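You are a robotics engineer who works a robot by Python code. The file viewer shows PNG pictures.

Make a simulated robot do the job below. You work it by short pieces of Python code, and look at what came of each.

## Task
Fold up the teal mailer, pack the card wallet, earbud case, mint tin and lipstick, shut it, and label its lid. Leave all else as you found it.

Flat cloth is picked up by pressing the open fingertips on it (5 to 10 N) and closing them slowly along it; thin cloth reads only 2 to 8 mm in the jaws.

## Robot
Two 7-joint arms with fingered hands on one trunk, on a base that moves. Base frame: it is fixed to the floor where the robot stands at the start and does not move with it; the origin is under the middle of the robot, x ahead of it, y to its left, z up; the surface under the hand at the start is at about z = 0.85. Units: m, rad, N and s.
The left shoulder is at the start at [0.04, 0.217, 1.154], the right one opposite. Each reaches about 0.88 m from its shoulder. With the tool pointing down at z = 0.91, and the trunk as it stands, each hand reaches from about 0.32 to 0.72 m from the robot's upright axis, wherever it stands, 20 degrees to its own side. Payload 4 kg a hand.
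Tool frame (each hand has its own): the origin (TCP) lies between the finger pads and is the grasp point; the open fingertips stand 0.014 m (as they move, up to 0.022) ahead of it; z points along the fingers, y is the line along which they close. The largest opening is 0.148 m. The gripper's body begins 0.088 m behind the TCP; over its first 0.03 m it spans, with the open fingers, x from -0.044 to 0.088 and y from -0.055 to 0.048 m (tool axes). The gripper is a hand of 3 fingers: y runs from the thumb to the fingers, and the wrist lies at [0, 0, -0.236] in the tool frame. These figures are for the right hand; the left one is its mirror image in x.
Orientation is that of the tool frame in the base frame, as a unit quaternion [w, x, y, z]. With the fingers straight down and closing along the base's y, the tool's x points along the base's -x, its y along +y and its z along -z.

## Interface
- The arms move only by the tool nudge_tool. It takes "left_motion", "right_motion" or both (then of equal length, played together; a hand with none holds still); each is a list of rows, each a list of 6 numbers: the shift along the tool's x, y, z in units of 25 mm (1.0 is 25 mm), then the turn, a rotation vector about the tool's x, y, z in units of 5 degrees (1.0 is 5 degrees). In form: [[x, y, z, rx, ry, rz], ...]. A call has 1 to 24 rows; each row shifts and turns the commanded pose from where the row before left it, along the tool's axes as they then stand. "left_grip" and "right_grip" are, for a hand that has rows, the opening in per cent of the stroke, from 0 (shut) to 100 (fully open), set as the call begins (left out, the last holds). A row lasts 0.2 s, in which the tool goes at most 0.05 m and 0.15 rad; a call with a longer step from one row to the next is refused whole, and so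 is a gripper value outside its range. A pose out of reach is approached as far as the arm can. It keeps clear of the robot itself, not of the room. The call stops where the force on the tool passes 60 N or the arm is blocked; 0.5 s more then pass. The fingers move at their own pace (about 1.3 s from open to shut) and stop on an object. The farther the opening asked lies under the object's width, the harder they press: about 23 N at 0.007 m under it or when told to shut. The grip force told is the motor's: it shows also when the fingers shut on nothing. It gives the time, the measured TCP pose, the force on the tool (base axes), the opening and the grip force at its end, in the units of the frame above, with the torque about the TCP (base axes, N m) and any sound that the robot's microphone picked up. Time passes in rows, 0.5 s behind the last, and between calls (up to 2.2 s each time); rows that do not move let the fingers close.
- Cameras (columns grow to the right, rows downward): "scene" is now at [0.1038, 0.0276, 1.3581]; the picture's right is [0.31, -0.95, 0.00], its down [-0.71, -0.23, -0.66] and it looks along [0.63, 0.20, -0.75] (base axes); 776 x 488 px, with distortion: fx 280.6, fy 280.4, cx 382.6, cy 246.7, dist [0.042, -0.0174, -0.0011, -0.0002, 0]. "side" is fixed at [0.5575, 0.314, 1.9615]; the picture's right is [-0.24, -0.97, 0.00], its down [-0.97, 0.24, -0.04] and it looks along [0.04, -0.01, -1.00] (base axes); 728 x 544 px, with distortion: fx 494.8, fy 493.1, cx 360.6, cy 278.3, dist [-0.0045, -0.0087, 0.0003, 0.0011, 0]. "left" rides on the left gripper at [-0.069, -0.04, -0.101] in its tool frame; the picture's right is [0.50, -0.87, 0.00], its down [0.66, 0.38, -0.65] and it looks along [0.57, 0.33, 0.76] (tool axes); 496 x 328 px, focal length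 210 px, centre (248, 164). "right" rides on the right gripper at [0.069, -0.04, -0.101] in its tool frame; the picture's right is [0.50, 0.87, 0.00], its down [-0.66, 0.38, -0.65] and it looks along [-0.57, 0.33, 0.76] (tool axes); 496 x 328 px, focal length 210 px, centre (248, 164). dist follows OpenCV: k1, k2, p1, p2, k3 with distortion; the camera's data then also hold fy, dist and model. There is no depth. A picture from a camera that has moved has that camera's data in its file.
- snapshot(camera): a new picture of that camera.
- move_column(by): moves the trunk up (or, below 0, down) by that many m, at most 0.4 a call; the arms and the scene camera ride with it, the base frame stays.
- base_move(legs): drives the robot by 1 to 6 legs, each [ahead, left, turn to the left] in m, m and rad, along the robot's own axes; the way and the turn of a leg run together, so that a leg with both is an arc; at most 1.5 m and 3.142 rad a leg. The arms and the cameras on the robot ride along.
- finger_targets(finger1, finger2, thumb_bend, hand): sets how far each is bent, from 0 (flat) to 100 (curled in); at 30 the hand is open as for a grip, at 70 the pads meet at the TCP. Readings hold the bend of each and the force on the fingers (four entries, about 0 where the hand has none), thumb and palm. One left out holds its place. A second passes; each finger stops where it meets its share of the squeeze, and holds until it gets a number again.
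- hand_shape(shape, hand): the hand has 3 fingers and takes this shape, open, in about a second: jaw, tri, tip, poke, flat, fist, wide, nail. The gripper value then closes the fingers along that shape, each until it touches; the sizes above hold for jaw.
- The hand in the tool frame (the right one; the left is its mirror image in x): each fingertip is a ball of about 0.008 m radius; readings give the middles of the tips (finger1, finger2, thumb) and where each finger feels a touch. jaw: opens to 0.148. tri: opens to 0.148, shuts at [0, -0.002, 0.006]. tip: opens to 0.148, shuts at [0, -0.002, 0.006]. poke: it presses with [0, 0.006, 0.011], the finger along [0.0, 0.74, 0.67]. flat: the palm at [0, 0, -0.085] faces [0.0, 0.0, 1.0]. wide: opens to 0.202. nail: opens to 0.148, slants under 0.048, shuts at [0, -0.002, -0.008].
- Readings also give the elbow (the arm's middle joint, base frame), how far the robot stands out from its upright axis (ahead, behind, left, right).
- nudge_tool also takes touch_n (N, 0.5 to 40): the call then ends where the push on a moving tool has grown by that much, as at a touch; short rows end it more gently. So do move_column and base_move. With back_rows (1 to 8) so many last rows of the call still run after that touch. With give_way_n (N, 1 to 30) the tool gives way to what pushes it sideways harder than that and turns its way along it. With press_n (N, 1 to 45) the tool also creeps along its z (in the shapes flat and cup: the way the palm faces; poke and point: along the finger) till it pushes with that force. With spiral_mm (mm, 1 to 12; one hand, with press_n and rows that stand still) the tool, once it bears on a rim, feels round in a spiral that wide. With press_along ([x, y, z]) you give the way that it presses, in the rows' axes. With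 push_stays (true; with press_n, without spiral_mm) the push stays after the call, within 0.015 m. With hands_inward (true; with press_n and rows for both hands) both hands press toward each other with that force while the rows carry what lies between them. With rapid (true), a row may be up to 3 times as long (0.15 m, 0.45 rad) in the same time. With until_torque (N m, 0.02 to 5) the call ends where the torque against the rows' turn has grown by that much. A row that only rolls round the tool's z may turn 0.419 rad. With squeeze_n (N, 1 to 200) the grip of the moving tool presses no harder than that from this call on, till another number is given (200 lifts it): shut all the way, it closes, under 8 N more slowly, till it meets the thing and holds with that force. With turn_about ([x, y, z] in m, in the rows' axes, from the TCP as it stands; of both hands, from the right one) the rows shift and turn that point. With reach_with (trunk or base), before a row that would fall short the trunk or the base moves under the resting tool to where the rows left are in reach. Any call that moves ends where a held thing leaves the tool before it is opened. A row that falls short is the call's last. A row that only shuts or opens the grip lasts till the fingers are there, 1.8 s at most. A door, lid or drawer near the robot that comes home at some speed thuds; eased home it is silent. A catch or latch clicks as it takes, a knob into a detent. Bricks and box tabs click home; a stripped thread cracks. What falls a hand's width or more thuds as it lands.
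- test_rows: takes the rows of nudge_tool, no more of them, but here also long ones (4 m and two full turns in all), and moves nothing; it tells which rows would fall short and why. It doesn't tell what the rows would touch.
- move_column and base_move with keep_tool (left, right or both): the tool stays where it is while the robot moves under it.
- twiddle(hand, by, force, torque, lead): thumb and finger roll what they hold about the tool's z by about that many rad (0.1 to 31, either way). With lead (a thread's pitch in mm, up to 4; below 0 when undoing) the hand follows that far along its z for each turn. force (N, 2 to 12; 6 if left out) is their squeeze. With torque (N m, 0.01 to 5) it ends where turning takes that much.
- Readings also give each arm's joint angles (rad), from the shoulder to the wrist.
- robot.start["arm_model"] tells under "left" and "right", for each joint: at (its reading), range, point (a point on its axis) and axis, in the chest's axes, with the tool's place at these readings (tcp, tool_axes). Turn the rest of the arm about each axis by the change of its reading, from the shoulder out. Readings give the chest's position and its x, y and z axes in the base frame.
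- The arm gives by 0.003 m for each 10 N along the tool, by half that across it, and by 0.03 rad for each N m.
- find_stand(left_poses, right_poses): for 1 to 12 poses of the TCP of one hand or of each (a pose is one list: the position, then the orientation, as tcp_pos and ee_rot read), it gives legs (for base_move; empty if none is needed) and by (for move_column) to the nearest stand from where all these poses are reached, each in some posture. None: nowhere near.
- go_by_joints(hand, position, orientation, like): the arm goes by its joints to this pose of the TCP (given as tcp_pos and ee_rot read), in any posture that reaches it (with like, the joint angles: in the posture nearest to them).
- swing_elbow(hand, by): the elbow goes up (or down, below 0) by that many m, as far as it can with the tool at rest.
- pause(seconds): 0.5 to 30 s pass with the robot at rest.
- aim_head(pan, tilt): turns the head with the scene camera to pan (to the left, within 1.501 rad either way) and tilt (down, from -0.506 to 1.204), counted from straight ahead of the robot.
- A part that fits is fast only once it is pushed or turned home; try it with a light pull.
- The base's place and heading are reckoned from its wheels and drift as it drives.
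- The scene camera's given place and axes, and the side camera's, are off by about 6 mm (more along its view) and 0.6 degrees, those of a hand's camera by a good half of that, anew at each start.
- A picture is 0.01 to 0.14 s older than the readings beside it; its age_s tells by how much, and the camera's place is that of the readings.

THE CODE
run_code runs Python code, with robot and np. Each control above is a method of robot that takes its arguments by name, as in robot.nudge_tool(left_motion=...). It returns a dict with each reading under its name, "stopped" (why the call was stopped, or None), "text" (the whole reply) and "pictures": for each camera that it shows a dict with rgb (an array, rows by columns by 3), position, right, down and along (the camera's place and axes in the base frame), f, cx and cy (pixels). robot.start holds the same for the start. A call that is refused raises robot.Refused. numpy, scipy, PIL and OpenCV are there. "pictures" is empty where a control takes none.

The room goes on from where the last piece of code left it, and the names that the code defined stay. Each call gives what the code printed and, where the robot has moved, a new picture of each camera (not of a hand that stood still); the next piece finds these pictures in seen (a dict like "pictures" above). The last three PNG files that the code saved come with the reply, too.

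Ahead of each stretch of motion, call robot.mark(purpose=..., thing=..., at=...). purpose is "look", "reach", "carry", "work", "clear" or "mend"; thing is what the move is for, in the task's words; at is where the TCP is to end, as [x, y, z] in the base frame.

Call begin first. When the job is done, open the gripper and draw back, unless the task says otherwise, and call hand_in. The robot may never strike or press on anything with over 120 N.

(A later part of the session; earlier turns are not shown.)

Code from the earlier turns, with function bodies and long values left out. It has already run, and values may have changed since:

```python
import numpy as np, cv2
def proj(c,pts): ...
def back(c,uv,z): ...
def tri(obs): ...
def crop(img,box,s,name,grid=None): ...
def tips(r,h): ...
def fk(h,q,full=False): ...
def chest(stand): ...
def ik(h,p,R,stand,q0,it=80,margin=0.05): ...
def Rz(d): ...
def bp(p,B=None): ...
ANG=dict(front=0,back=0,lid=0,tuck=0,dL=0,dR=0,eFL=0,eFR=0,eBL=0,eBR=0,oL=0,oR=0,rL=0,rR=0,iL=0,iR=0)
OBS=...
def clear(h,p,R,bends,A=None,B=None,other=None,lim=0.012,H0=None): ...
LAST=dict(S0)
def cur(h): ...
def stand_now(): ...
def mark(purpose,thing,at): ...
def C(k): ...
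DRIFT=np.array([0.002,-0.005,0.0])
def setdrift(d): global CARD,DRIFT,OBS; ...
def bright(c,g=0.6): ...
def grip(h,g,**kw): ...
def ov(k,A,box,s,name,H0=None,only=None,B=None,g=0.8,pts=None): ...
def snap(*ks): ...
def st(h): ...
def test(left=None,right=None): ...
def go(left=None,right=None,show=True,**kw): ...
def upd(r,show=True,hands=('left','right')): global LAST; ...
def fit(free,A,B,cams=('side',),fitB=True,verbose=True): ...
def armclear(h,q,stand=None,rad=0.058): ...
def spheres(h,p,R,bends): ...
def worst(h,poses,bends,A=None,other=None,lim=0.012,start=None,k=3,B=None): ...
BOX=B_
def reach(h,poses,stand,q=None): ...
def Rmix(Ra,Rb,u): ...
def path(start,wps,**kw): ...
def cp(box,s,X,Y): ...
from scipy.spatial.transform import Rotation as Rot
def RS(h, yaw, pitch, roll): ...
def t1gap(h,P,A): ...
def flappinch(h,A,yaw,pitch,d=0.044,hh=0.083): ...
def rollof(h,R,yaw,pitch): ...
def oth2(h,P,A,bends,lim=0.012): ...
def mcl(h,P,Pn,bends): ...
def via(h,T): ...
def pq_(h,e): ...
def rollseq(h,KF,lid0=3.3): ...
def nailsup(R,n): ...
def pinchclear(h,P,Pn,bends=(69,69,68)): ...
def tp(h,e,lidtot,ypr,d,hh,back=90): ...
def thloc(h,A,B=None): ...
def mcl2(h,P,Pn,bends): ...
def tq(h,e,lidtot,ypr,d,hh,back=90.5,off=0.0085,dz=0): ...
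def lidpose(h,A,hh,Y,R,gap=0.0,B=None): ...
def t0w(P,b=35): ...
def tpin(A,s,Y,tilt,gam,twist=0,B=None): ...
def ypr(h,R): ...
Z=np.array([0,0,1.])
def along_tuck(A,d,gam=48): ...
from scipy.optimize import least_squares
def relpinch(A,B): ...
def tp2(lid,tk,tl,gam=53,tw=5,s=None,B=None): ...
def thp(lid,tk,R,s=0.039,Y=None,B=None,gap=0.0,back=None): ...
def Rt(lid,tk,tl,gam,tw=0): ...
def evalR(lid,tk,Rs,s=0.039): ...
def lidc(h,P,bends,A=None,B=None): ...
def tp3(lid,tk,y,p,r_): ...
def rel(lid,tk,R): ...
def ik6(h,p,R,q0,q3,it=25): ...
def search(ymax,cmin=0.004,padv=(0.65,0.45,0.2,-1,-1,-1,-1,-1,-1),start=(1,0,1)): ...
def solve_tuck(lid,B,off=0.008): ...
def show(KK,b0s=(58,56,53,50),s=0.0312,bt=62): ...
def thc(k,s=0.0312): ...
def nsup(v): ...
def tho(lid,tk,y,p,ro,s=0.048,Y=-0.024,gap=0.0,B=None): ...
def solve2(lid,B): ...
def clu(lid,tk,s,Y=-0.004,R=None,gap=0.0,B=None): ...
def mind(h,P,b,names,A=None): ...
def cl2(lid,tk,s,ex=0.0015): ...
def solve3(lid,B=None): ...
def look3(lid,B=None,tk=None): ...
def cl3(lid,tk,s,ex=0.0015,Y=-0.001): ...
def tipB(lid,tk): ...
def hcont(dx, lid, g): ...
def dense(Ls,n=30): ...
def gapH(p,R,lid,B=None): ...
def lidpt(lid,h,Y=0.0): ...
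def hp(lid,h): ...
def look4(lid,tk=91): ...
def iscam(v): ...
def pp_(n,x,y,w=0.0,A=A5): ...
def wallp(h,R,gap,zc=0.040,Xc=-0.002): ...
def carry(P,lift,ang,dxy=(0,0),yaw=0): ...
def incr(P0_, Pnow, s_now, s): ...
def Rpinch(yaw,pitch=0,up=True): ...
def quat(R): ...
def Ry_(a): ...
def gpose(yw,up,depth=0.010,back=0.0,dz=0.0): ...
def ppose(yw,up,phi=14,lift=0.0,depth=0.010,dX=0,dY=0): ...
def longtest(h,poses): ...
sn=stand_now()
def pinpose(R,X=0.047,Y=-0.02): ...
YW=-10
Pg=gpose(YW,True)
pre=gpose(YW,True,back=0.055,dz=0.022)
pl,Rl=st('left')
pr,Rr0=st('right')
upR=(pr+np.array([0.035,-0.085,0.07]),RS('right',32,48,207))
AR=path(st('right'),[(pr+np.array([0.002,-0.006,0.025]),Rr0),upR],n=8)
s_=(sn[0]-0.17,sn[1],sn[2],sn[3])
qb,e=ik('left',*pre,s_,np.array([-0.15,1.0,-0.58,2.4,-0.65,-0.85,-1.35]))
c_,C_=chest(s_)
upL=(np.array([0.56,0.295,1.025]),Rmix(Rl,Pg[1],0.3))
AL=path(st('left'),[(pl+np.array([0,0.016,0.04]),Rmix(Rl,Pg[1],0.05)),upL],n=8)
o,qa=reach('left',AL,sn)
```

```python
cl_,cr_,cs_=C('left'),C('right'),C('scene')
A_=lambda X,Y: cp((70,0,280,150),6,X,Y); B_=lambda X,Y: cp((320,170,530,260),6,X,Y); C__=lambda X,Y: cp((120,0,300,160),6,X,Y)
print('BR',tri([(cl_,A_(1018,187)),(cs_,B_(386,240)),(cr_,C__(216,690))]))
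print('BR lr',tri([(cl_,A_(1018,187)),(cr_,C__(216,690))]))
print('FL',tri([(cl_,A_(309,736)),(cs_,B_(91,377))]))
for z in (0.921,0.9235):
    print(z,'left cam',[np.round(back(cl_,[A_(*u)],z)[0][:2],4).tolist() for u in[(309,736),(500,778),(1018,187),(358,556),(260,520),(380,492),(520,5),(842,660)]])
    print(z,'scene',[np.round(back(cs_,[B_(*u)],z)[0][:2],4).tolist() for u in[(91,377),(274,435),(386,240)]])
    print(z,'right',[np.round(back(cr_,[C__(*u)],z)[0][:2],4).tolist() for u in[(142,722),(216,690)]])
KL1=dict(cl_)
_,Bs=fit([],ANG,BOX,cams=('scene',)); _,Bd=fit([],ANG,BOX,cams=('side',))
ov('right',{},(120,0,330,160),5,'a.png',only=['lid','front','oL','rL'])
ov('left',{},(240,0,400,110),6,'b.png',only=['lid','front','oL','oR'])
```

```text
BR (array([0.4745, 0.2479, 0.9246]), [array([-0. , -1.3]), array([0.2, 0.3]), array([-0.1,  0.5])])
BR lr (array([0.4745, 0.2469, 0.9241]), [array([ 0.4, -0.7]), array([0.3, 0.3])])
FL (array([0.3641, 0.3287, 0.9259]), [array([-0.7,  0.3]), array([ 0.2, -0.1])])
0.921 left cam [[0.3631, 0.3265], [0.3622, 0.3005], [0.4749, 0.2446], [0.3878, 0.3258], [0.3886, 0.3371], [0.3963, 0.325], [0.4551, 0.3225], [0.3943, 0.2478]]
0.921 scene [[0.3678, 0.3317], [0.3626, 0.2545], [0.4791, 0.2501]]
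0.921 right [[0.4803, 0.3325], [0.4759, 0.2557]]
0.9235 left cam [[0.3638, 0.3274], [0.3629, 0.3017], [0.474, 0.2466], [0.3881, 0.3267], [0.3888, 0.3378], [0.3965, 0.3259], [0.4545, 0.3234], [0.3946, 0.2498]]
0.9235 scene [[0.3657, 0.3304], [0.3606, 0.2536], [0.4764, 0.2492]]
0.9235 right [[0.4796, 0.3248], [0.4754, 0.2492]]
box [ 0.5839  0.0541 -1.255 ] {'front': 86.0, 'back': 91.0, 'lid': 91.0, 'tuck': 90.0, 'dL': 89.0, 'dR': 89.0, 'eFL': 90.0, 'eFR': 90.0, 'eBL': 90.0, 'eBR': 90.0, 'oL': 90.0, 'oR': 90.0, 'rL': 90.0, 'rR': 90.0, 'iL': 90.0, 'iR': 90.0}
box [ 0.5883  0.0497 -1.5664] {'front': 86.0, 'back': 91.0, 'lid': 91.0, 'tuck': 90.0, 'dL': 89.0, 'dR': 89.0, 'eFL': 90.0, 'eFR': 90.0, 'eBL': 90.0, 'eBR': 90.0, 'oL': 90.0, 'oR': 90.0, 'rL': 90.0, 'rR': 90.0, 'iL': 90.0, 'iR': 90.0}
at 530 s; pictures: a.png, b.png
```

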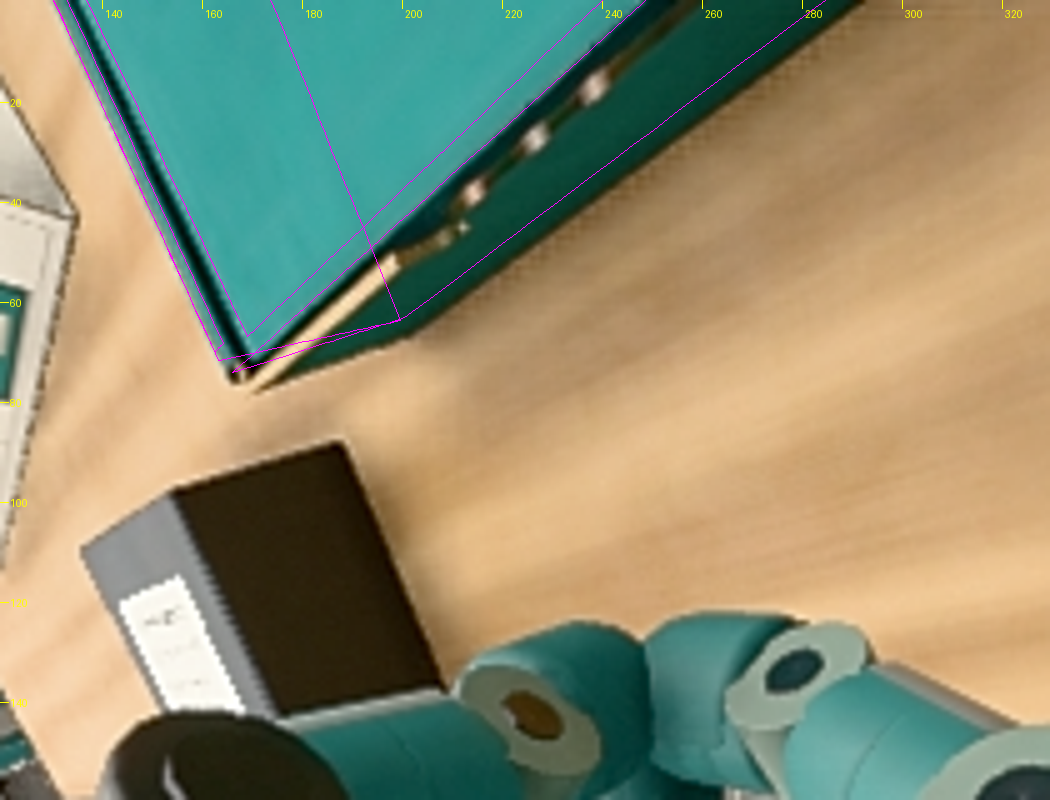

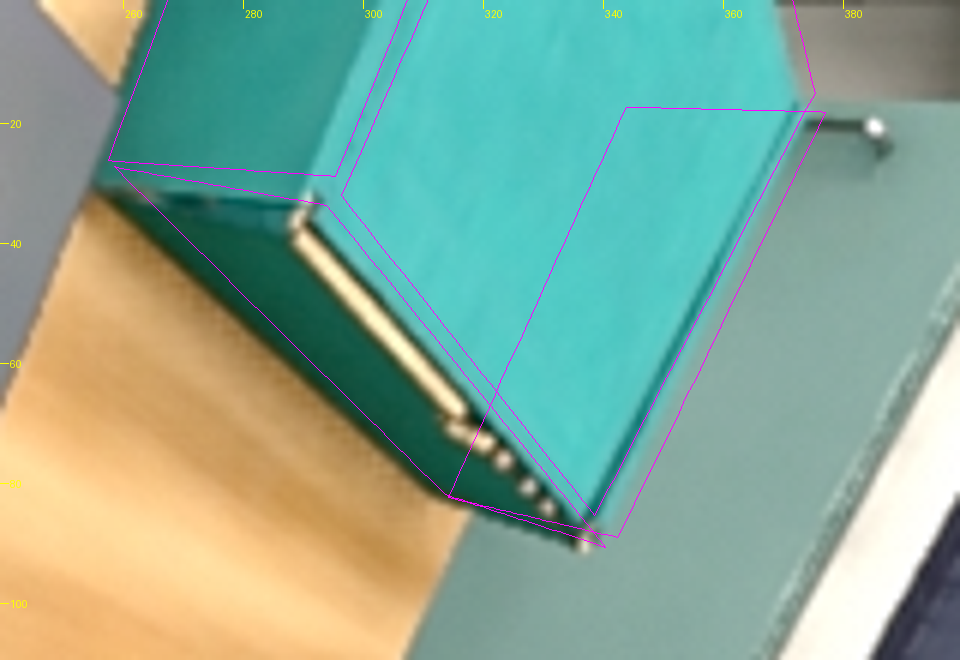

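```python
keys=list(OBS); setdrift([DRIFT[0]-0.0065,DRIFT[1]+0.0025,DRIFT[2]+0.2]); OBS={k:v for k,v in OBS.items() if k in keys}
BOX[:]=[0.5805,0.0535,-1.2]; XB=Rz(BOX[2])[:,0]; YB=Rz(BOX[2])[:,1]
_,Bd=fit([],ANG,BOX,cams=('side',)); print(OBS)
LF=np.array([0.3622,0.2895,0.9245]); LYAW=-3.0; LX=Rz(LYAW)[:,0]; LY=Rz(LYAW)[:,1]
Pg=gpose(YW,True); pre=gpose(YW,True,back=0.055,dz=0.02)
s_=stand_now(); qa=np.array(LAST['left_joint angles'])
qb,e=ik('left',*pre,s_,np.array([-0.15,1.0,-0.58,2.4,-0.65,-0.85,-1.35])); print(np.round(qb,2),e)
c_,C_=chest(s_)
for u in np.linspace(0,1,6):
    q=qa+(qb-qa)*u; P_,RR=fk('left',q)[:2]; p=c_+C_@P_; R=C_@RR; print(np.round(p,3),clear('left',p,R,[60]*3,lim=0.035))
mark('reach','label',Pg[0])
r=upd(robot.go_by_joints(hand='left',position=[float(x) for x in pre[0]],orientation=quat(pre[1]),like=[float(x) for x in qb]),hands=['left'])
print(cur('left')[0]-pre[0],r['left_elbow'],r['chest position'])
```

```text
box [ 0.5816  0.0519 -1.3077] {'front': 86.0, 'back': 91.0, 'lid': 91.0, 'tuck': 90.0, 'dL': 89.0, 'dR': 89.0, 'eFL': 90.0, 'eFR': 90.0, 'eBL': 90.0, 'eBR': 90.0, 'oL': 90.0, 'oR': 90.0, 'rL': 90.0, 'rR': 90.0, 'iL': 90.0, 'iR': 90.0}
{'table': (array([0.6216, 0.4235, 0.8335]), (0.277, 0.515, 0.017), np.float64(-1.9)), 'table2': (array([1.2937, 0.2742, 0.836 ]), (0.355, 0.372, 0.015), np.float64(-1.9)), 'printer': (array([0.4506, 0.2873, 0.887 ]), (0.056, 0.06, 0.037), np.float64(-3.6)), 'label': (array([0.4196, 0.2881, 0.924 ]), (0.058, 0.04, 0.002), np.float64(-3.6))}
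[-0.13  0.98 -0.6   2.39 -0.68 -0.84 -1.37] 0.00019929049753475455
[0.38 0.29 1.03] {}
[0.356 0.207 1.015] {}
[0.338 0.164 1.021] {}
[0.335 0.169 1.024] {}
[0.334 0.217 0.999] {}
[0.311 0.293 0.944] {'t0-label': 33}
t 534.2 stopped: None
  left p [0.3112, 0.2927, 0.9445] F [0.8, -0.1, 0.1] T [-0.03, -0.01, -0.01] gap 0.0356 bend [61.0, 60.0, 60.0] ff [0.0, 0.1, 0.0, 0.1, 0.1, 0.1] q [-0.14  0.98 -0.59  2.41 -0.68 -0.85 -1.39]
  ( right [0.4153, -0.057, 0.999] F [-0.1, -0.9, 0.3] )
[-0.0002 -0.0005  0.001 ] [-0.0989, 0.5615, 0.9598] [-0.1178, 0.0529, 1.1796]
at 534 s; pictures: scene, left, side
```

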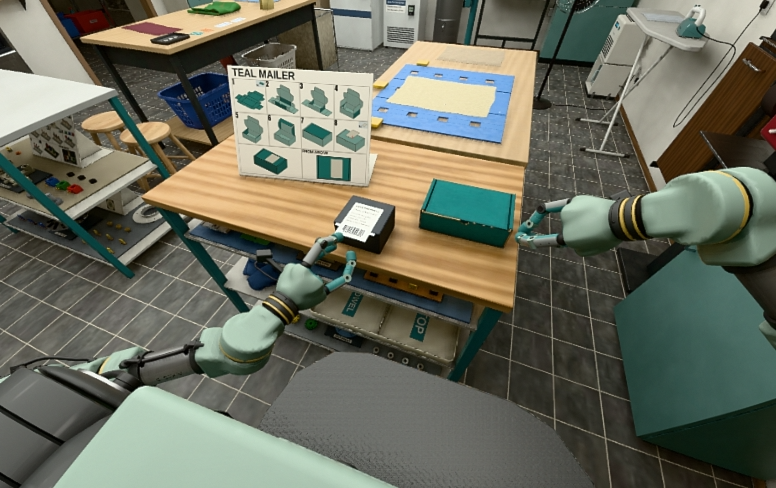

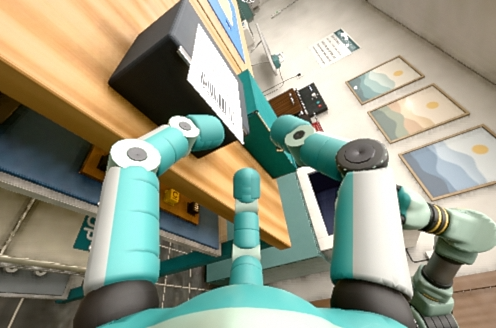

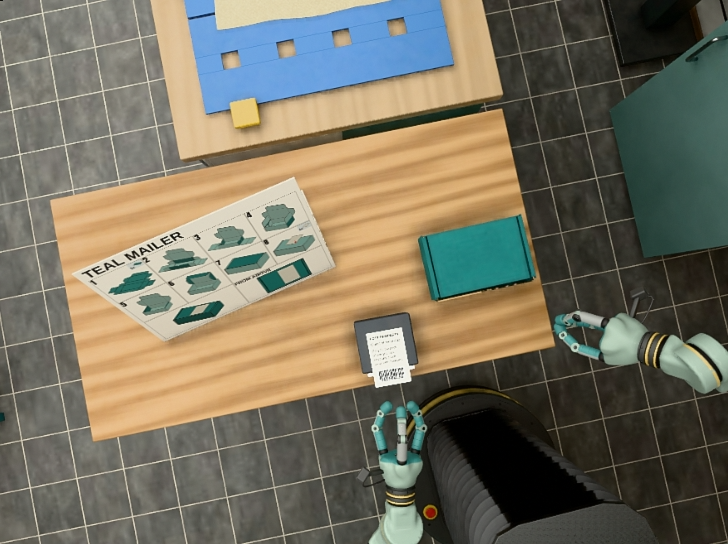

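```python
crop(bright(C('left'),1.0)['rgb'],(160,10,270,160),8,'a.png',grid=10)
crop(C('side')['rgb'],(350,350,450,450),9,'b.png',grid=10)
print(LAST['left_fingertips'])
```

```text
[[-0.0225, 0.0133, 0.0054], [0.0221, 0.0133, 0.0069], [0.0003, -0.0259, 0.006]]
at 534 s; pictures: a.png, b.png
```

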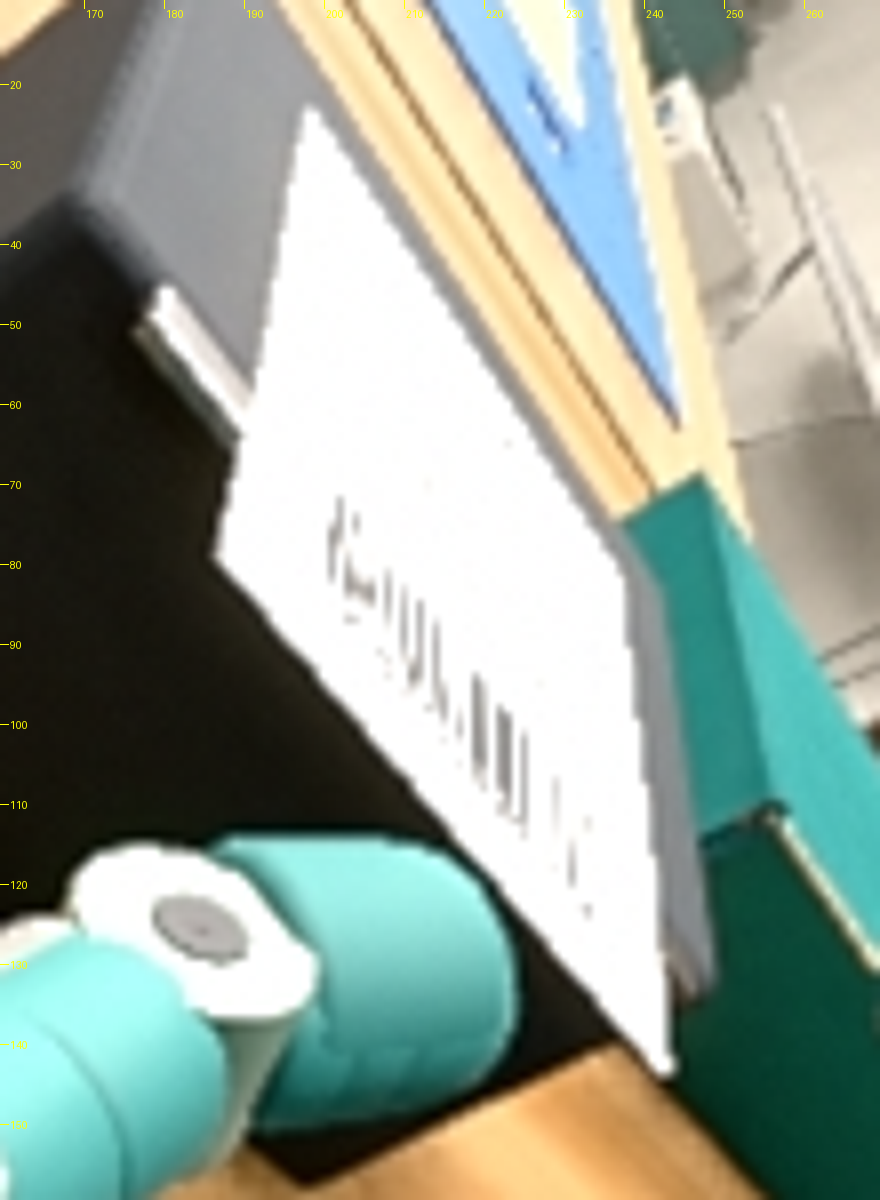

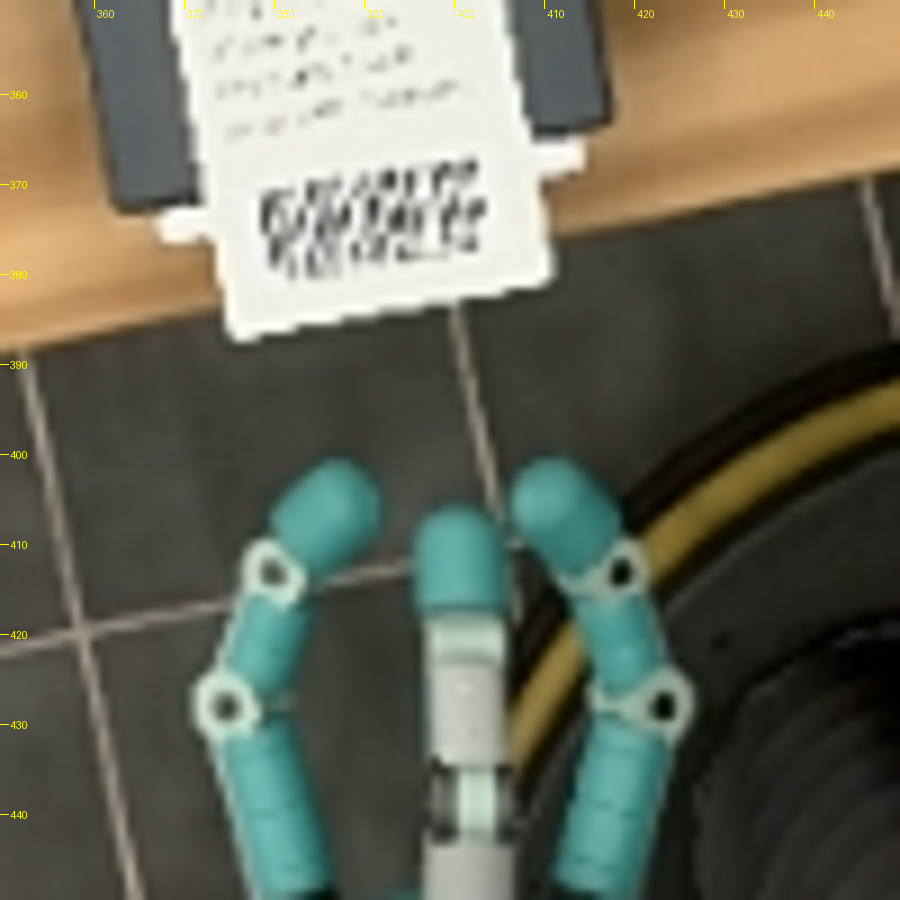

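```python
c2=C('left'); D_=lambda X,Y: cp((160,10,270,160),8,X,Y)
print('FL',tri([(KL1,A_(309,736)),(c2,D_(213,558))])); print('BR',tri([(KL1,A_(1018,187)),(c2,D_(623,565))]))
print('bar',tri([(KL1,A_(260,520)),(c2,D_(147,315))]))
LW,LL=0.0765,0.1145
def labc(x):
    R=Rz(x[3])@Ry_(x[4])@Rot.from_euler('x',x[5],degrees=True).as_matrix()
    return {k:np.array(x[:3])+R@np.array(v) for k,v in dict(FL=(0,LW/2,0),FR=(0,-LW/2,0),BL=(LL,LW/2,0),BR=(LL,-LW/2,0)).items()}
def fitlab(obs,x0,free=(0,1,2,3)):
    x0=np.array(x0,float); free=list(free)
    def f(v):
        x=x0.copy(); x[free]=v; Lc=labc(x); return np.concatenate([np.ravel(proj(c,[Lc[k]]))-np.ravel(uv) for c,k,uv in obs])
    s=least_squares(f,x0[free]); x=x0.copy(); x[free]=s.x; print(np.round(x,4),np.round(s.fun,1)); return x
o2=[(c2,'FL',D_(213,558)),(c2,'FR',D_(677,1082)),(c2,'BL',D_(308,100)),(c2,'BR',D_(623,565))]
o1=[(KL1,'FL',A_(309,736)),(KL1,'BR',A_(1018,187))]
xl=fitlab(o2,[*LF,LYAW,0,0]); xl=fitlab(o1+o2,[*LF,LYAW,0,0]); _=fitlab(o1+o2,[*LF,LYAW,0,0],range(6))
print(np.round(tips(LAST,'left'),4))
```

```text
FL (array([0.3638, 0.3281, 0.9226]), [array([-1.4, -0.6]), array([1.4, 0.9])])
BR (array([0.4734, 0.2495, 0.9256]), [array([-0.9, -0.9]), array([0.8, 0.4])])
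bar (array([0.3889, 0.3386, 0.9223]), [array([-1.6, -0.8]), array([1.3, 1.1])])
[ 0.3632  0.2906  0.9228 -2.1175  0.      0.    ] [ 0.9 -0.6  0.1  0.2 -1.  -0.3 -0.7  1.2]
[ 0.3622  0.2904  0.9233 -2.3306  0.      0.    ] [-1.8 -0.3 -0.5 -1.7  1.7 -0.1  0.9  0.9 -0.2  0.3 -0.   1.9]
[ 0.3621  0.2904  0.9229 -2.2452 -0.595  -0.2961] [-2.  -0.4  0.2 -1.7  1.   0.5  0.7  1.1  0.2 -0.1  0.6  1.4]
[[0.3216 0.3134 0.9312]
 [0.313  0.2696 0.9312]
 [0.3169 0.291  0.9704]]
at 534 s; pictures: none, as the robot has not moved
```

```python
LF=np.array([0.3625,0.2904,0.9230]); LYAW=-2.4; LX=Rz(LYAW)[:,0]; LY=Rz(LYAW)[:,1]
Pg=gpose(YW,True,depth=0.0115)
wl=[gpose(YW,True,depth=0.0115,back=0.036,dz=0.002),gpose(YW,True,depth=0.0115,back=0.02,dz=-0.003),gpose(YW,True,depth=0.0115,back=0.006,dz=-0.002),Pg]
AL=path(st('left'),wl,n=8)
if test(AL):
    r=go(left=AL); print(np.round((tips(LAST,'left')-LF)@Rz(LYAW),4))
    snap('left'); crop(bright(C('left'),1.0)['rgb'],(160,20,330,220),5,'a.png',grid=10)
    x2=None
```

```text
t 536.2 stopped: None
  left p [0.3708, 0.2911, 0.9204] F [-0.3, 0.3, -0.1] T [0.03, -0.01, 0.0] gap 0.0356 bend [61.0, 60.0, 60.0] ff [0.0, 0.0, 0.0, 0.0, 0.0, 0.0] q [ 0.03  0.88 -0.64  2.22 -0.65 -0.76 -1.42]
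  ( right [0.4153, -0.0571, 0.999] F [-1.0, 0.1, 0.3] )
   left miss mm [ 2.7 -0.1 -1.6] deg [-0.1 -0.1 -0. ] elbow [-0.0528, 0.5438, 0.9353]
[[ 0.0175  0.0222 -0.0159]
 [ 0.0112 -0.0219 -0.0158]
 [ 0.0141 -0.0002  0.0233]]
at 536 s; pictures: scene, left, side, a.png
```

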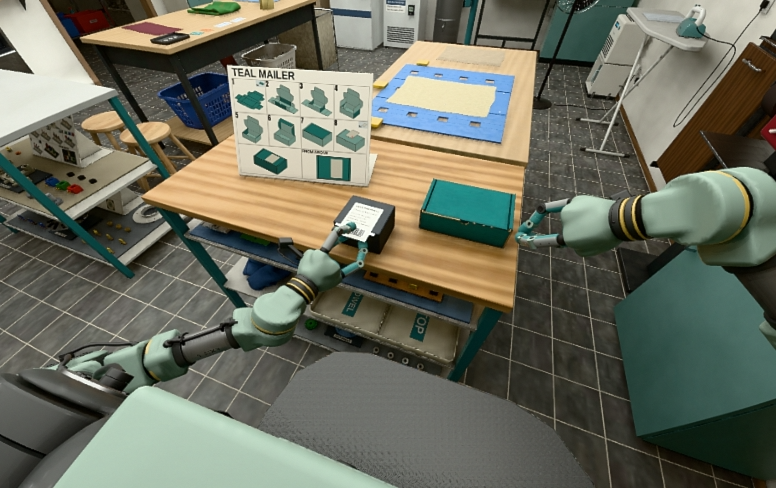

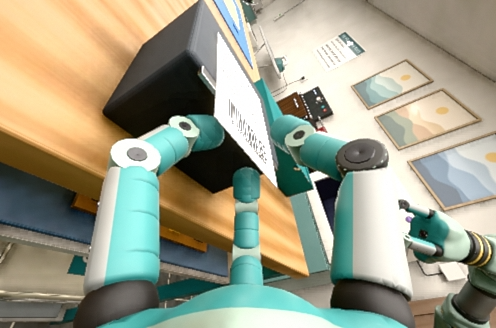

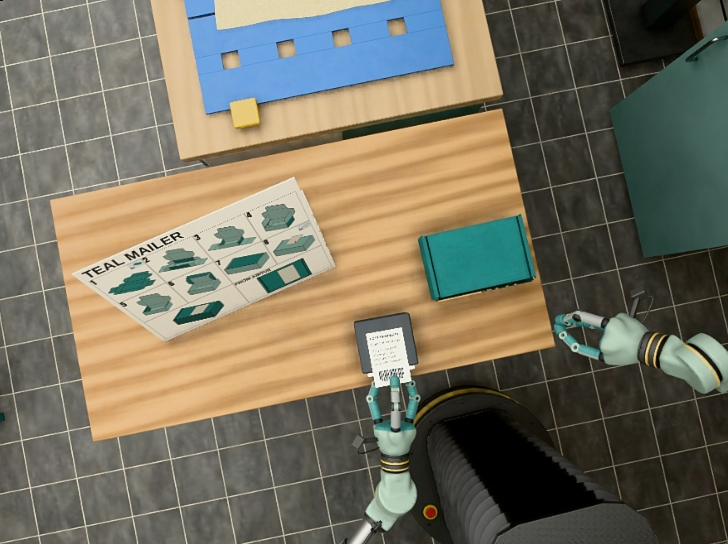

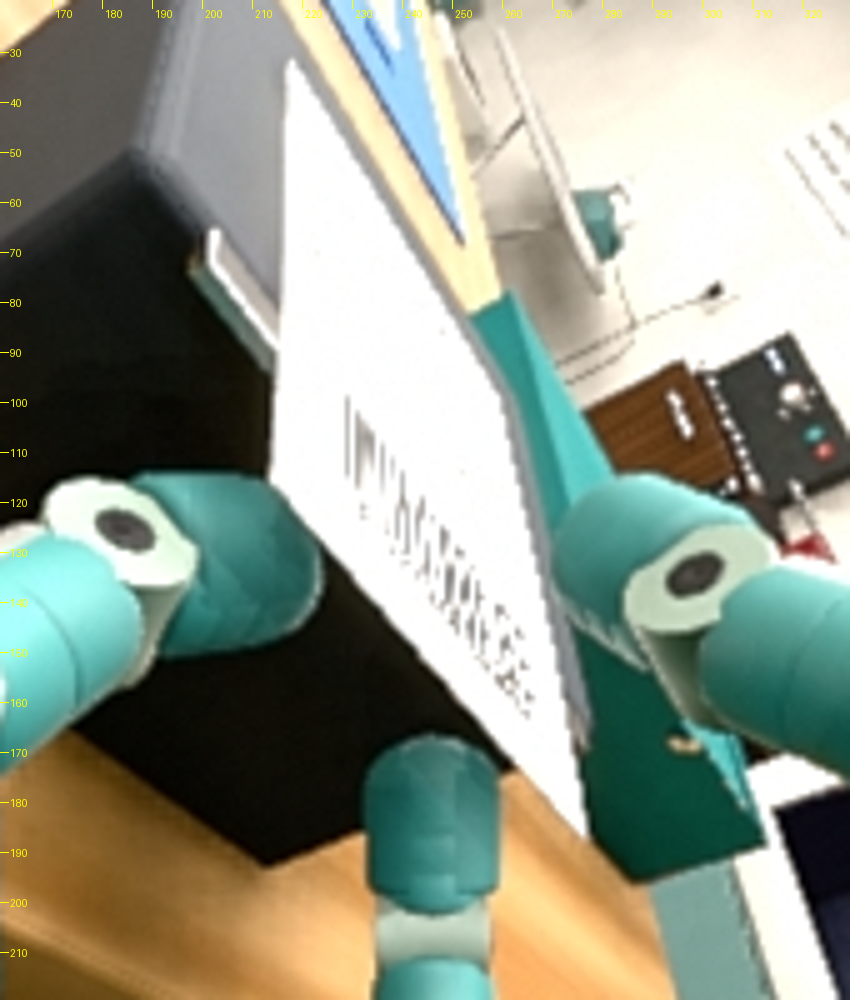

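```python
c3=C('left'); E_=lambda X,Y: cp((160,20,330,220),5,X,Y)
xl=fitlab([(c3,'FL',E_(270,480)),(c3,'FR',E_(590,845)),(c3,'BL',E_(290,57)),(c3,'BR',E_(503,395))],[*LF,LYAW,0,0])
mark('work','label',cur('left')[0])
r=grip('left',0,squeeze_n=12); print(r['left_fingertips'],r.get('left_touch'),r['left_finger_force'])
snap('left'); crop(bright(C('left'),1.0)['rgb'],(160,20,330,220),5,'a.png',grid=10)
```

```text
[ 0.3651  0.2896  0.9226 -2.4853  0.      0.    ] [ 0.8 -0.6  0.7  0.1 -1.1 -0.1 -1.3  1.4]
t 538.2 stopped: None
  left p [0.3702, 0.2899, 0.9194] F [0.9, -0.6, 1.2] T [-0.01, -0.03, 0.02] gap 0.002 bend [71.0, 71.0, 68.0] ff [0.1, 0.0, 0.0, 0.0, 10.1, 0.0] q [ 0.03  0.88 -0.65  2.22 -0.65 -0.76 -1.42]
  ( right [0.4154, -0.0574, 0.9989] F [0.6, -0.3, 0.3] )
[[-0.0063, 0.0025, 0.0058], [0.0046, 0.0015, 0.0059], [0.0004, -0.0105, 0.0052]] 11.9
[[-0.0063, 0.0025, 0.0058], [0.0046, 0.0015, 0.0059], [0.0004, -0.0105, 0.0052]] [None, None, [0.0001, -0.0039, 0.0065]] 11.9
at 538 s; pictures: scene, left, side, a.png
```

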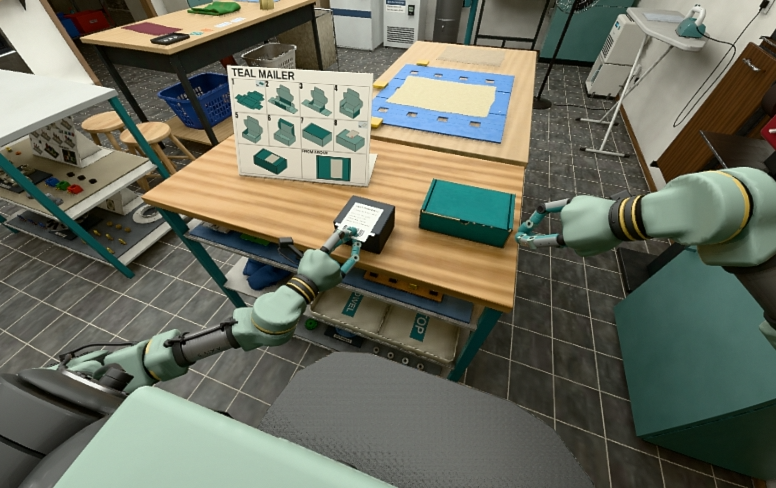

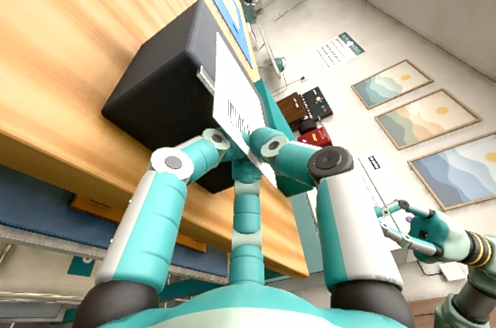

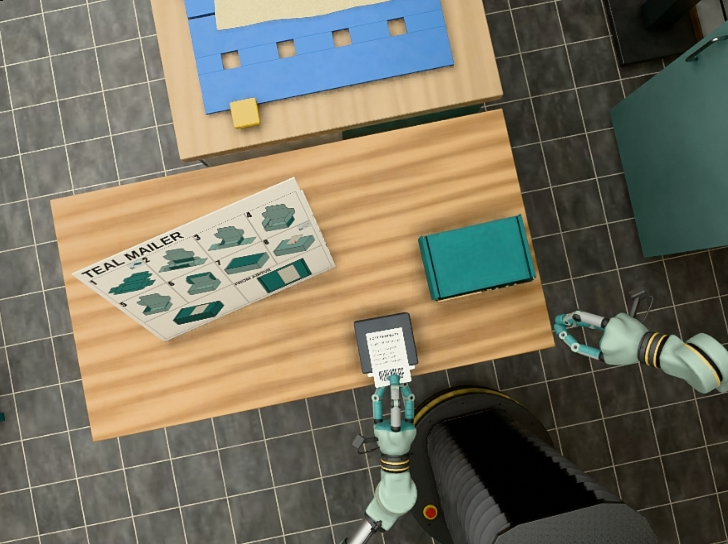

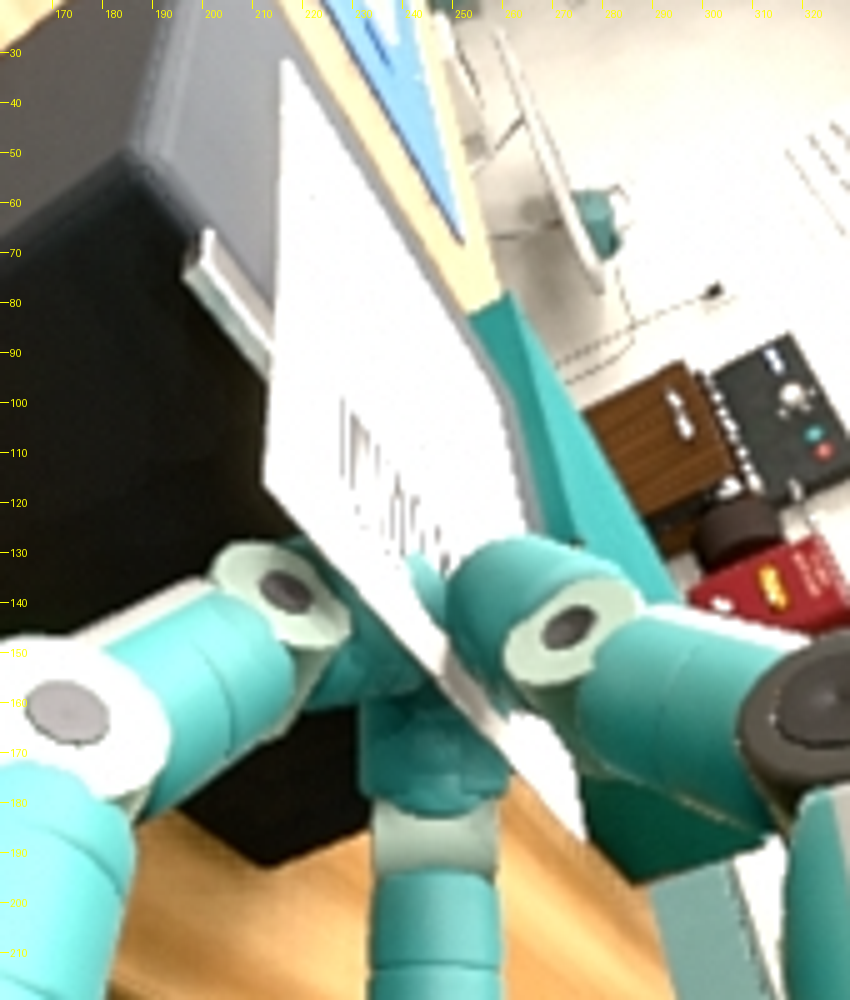

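```python
P=st('left'); GR=cur('left')
AL=[(P[0]+dz*Z-dx_*LX,P[1]) for dx_,dz in [(0,0.002),(0.001,0.006),(0.002,0.012),(0.004,0.019),(0.006,0.026),(0.007,0.030)]]
mark('carry','label',ppose(YW,True)[0])
r=go(left=AL); print(r['left_fingertips'],r.get('left_touch'))
snap('left','scene','right'); crop(bright(C('left'),1.0)['rgb'],(140,10,330,220),5,'a.png',grid=10); crop(C('scene')['rgb'],(310,180,410,270),9,'b.png',grid=10); crop(bright(C('right'),0.8)['rgb'],(110,80,230,180),8,'c.png',grid=10)
```

```text
t 539.9 stopped: None
  left p [0.3614, 0.2924, 0.9508] F [-0.2, 0.4, 0.5] T [0.0, -0.03, 0.0] gap 0.0013 bend [71.0, 71.0, 69.0] ff [0.0, 0.0, 0.1, 0.0, 10.0, 0.1] q [ 0.05  0.94 -0.64  2.33 -0.52 -0.84 -1.47]
  ( right [0.4152, -0.057, 0.999] F [0.3, -0.1, -0.9] )
   left miss mm [ 0.3  1.  -0. ] deg [-0.1  0.1 -0. ] elbow [-0.054, 0.5562, 0.9539]
[[-0.0057, 0.0024, 0.0053], [0.0046, 0.0015, 0.0059], [0.0003, -0.0094, 0.0047]] [None, None, [0.0, -0.0045, 0.005]]
at 540 s; pictures: scene, left, side, a.png, b.png, c.png
```

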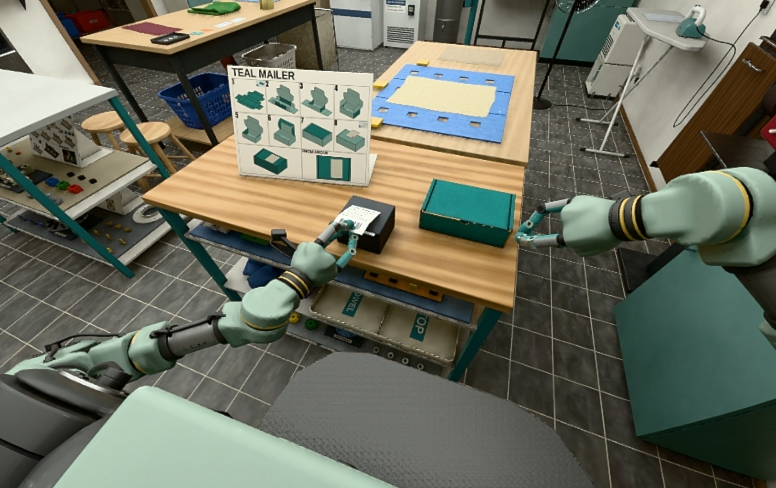

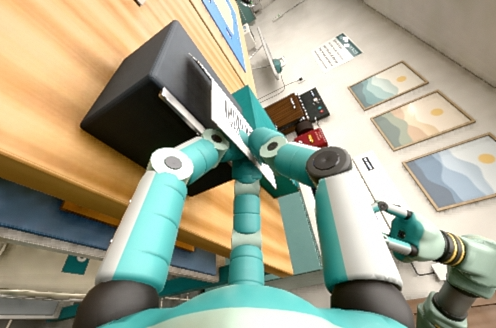

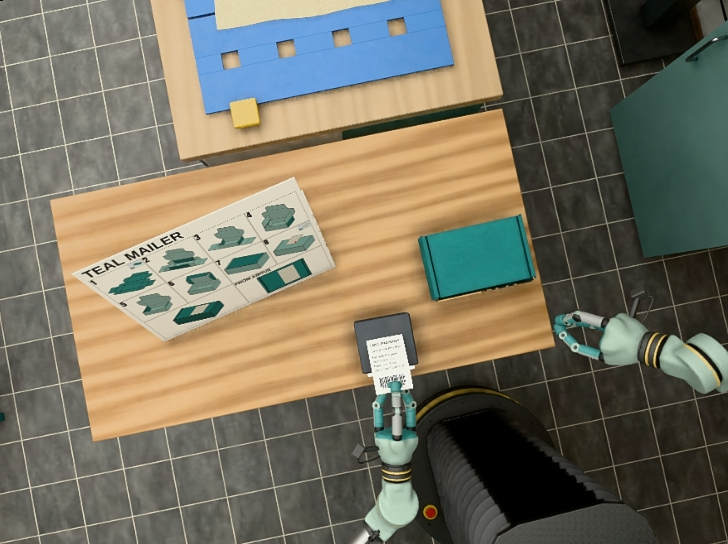

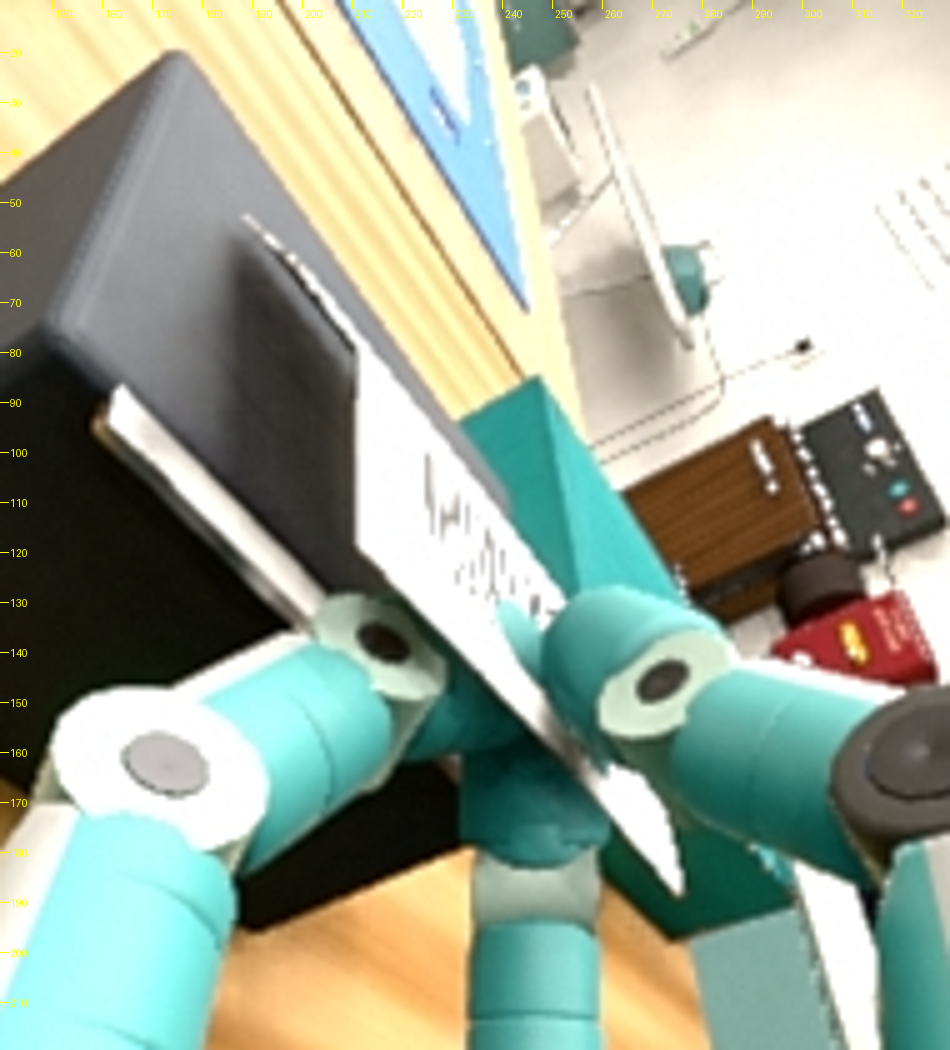

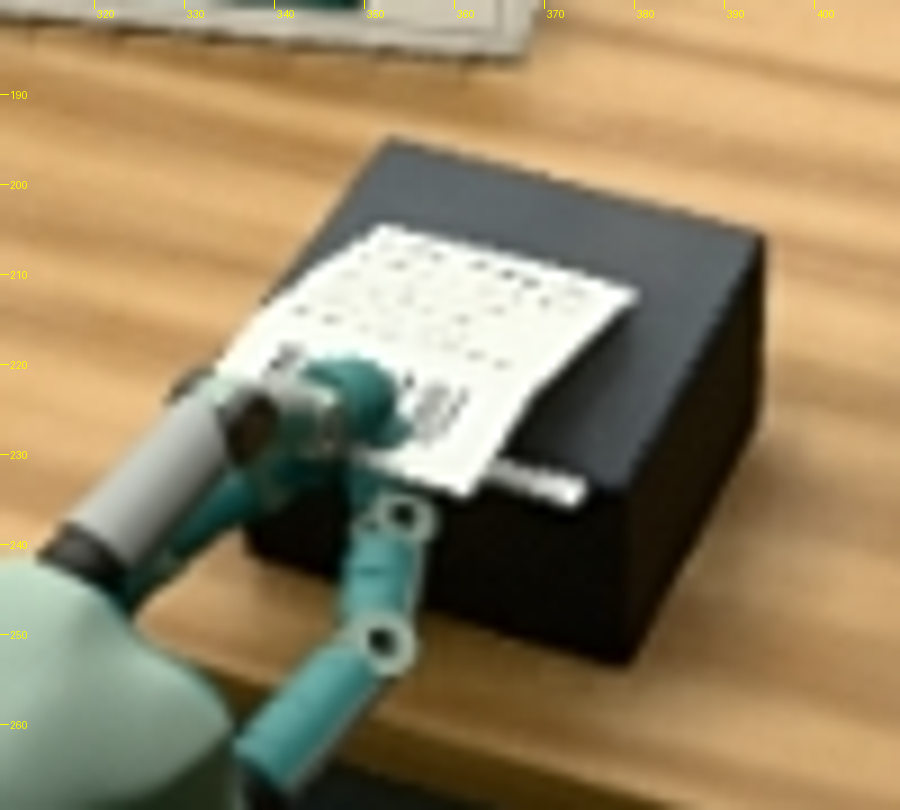

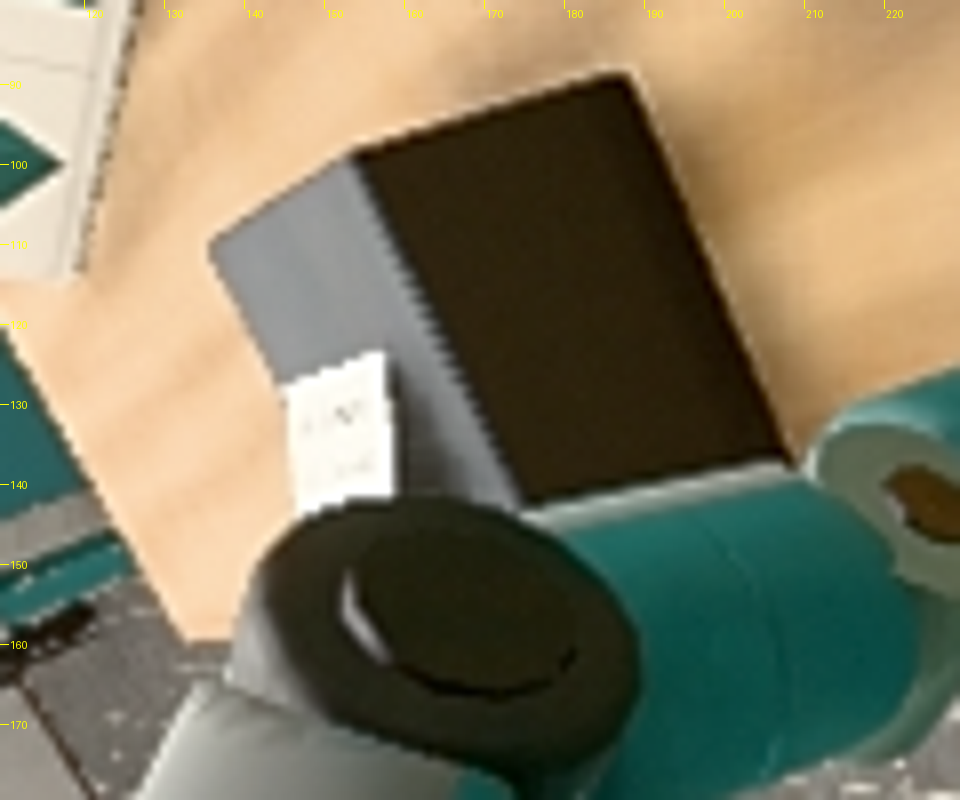

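```python
P=st('left'); Rh=Rz(BOX[2]-LYAW)@P[1]
hov=(bp([-0.066,-0.019,0.165]),Rh)
wl=[(P[0]+np.array([-0.002,-0.004,0.035]),P[1]),(np.array([0.385,0.235,1.018]),P[1]),(np.array([0.47,0.10,1.022]),Rh),hov]
AL=path(st('left'),wl,step=0.028)
RPIN=RS('right',30,45,207); waitR=(bp([0.035,-0.135,0.125]),RPIN)
AR=path(st('right'),[waitR],n=9)
def hgap(Pl,Pr):
    S1,_=spheres('left',*Pl,(70,70,70)); S2,_=spheres('right',*Pr,(70,70,70))
    return round(1000*(np.linalg.norm(S1[:,None,:3]-S2[None,:,:3],axis=2)-S1[:,None,3]-S2[None,:,3]).min())
print(len(AL),[hgap(a,AR[min(i,len(AR)-1)]) for i,a in enumerate(AL)],worst('right',AR,[70]*3,lim=0.03))
if test(AL,AR):
    r=go(left=AL,right=AR); print(r['left_fingertips'],r.get('left_touch'))
    snap('left','scene','right','side')
    crop(bright(C('right'),1.0)['rgb'],(0,0,496,328),3,'c.png',grid=20); crop(C('scene')['rgb'],(400,140,540,260),8,'b.png',grid=10); crop(C('side')['rgb'],(410,200,560,340),7,'a.png',grid=10)
```

```text
15 [316, 318, 315, 301, 288, 278, 268, 255, 237, 211, 186, 160, 135, 115, 104] {}
t 544.2 stopped: None
  left p [0.5143, 0.0354, 1.018] F [0.9, 0.2, -0.1] T [-0.03, 0.0, -0.03] gap 0.0015 bend [71.0, 71.0, 69.0] ff [0.1, 0.0, 0.1, 0.0, 10.0, 0.0] q [ 0.69  0.16 -0.96  1.86 -0.19 -1.24 -1.8 ]
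  right p [0.6127, -0.0836, 0.9776] F [-0.1, 0.6, -0.8] T [0.0, -0.01, 0.0] gap 0.0 bend [71.0, 71.0, 71.0] ff [0.0, 0.0, 0.0, 0.1, 0.0, 0.0] q [ 1.26  0.44 -0.88  0.93 -2.05  1.43 -0.66]
   left miss mm [ 0.2 -0.5  2. ] deg [-0.1  0.1 -0.1] elbow [0.1606, 0.3096, 0.9138]
   right miss mm [ 0.  -1.4  1.6] deg [-0.1  0.2 -0.1] elbow [0.2568, -0.2907, 1.0969]
[[-0.0057, 0.0024, 0.0053], [0.0046, 0.0015, 0.0059], [0.0003, -0.0094, 0.0047]] [None, None, [0.0, -0.0039, 0.0057]]
at 544 s; pictures: scene, right, left, side, c.png, b.png, a.png
```

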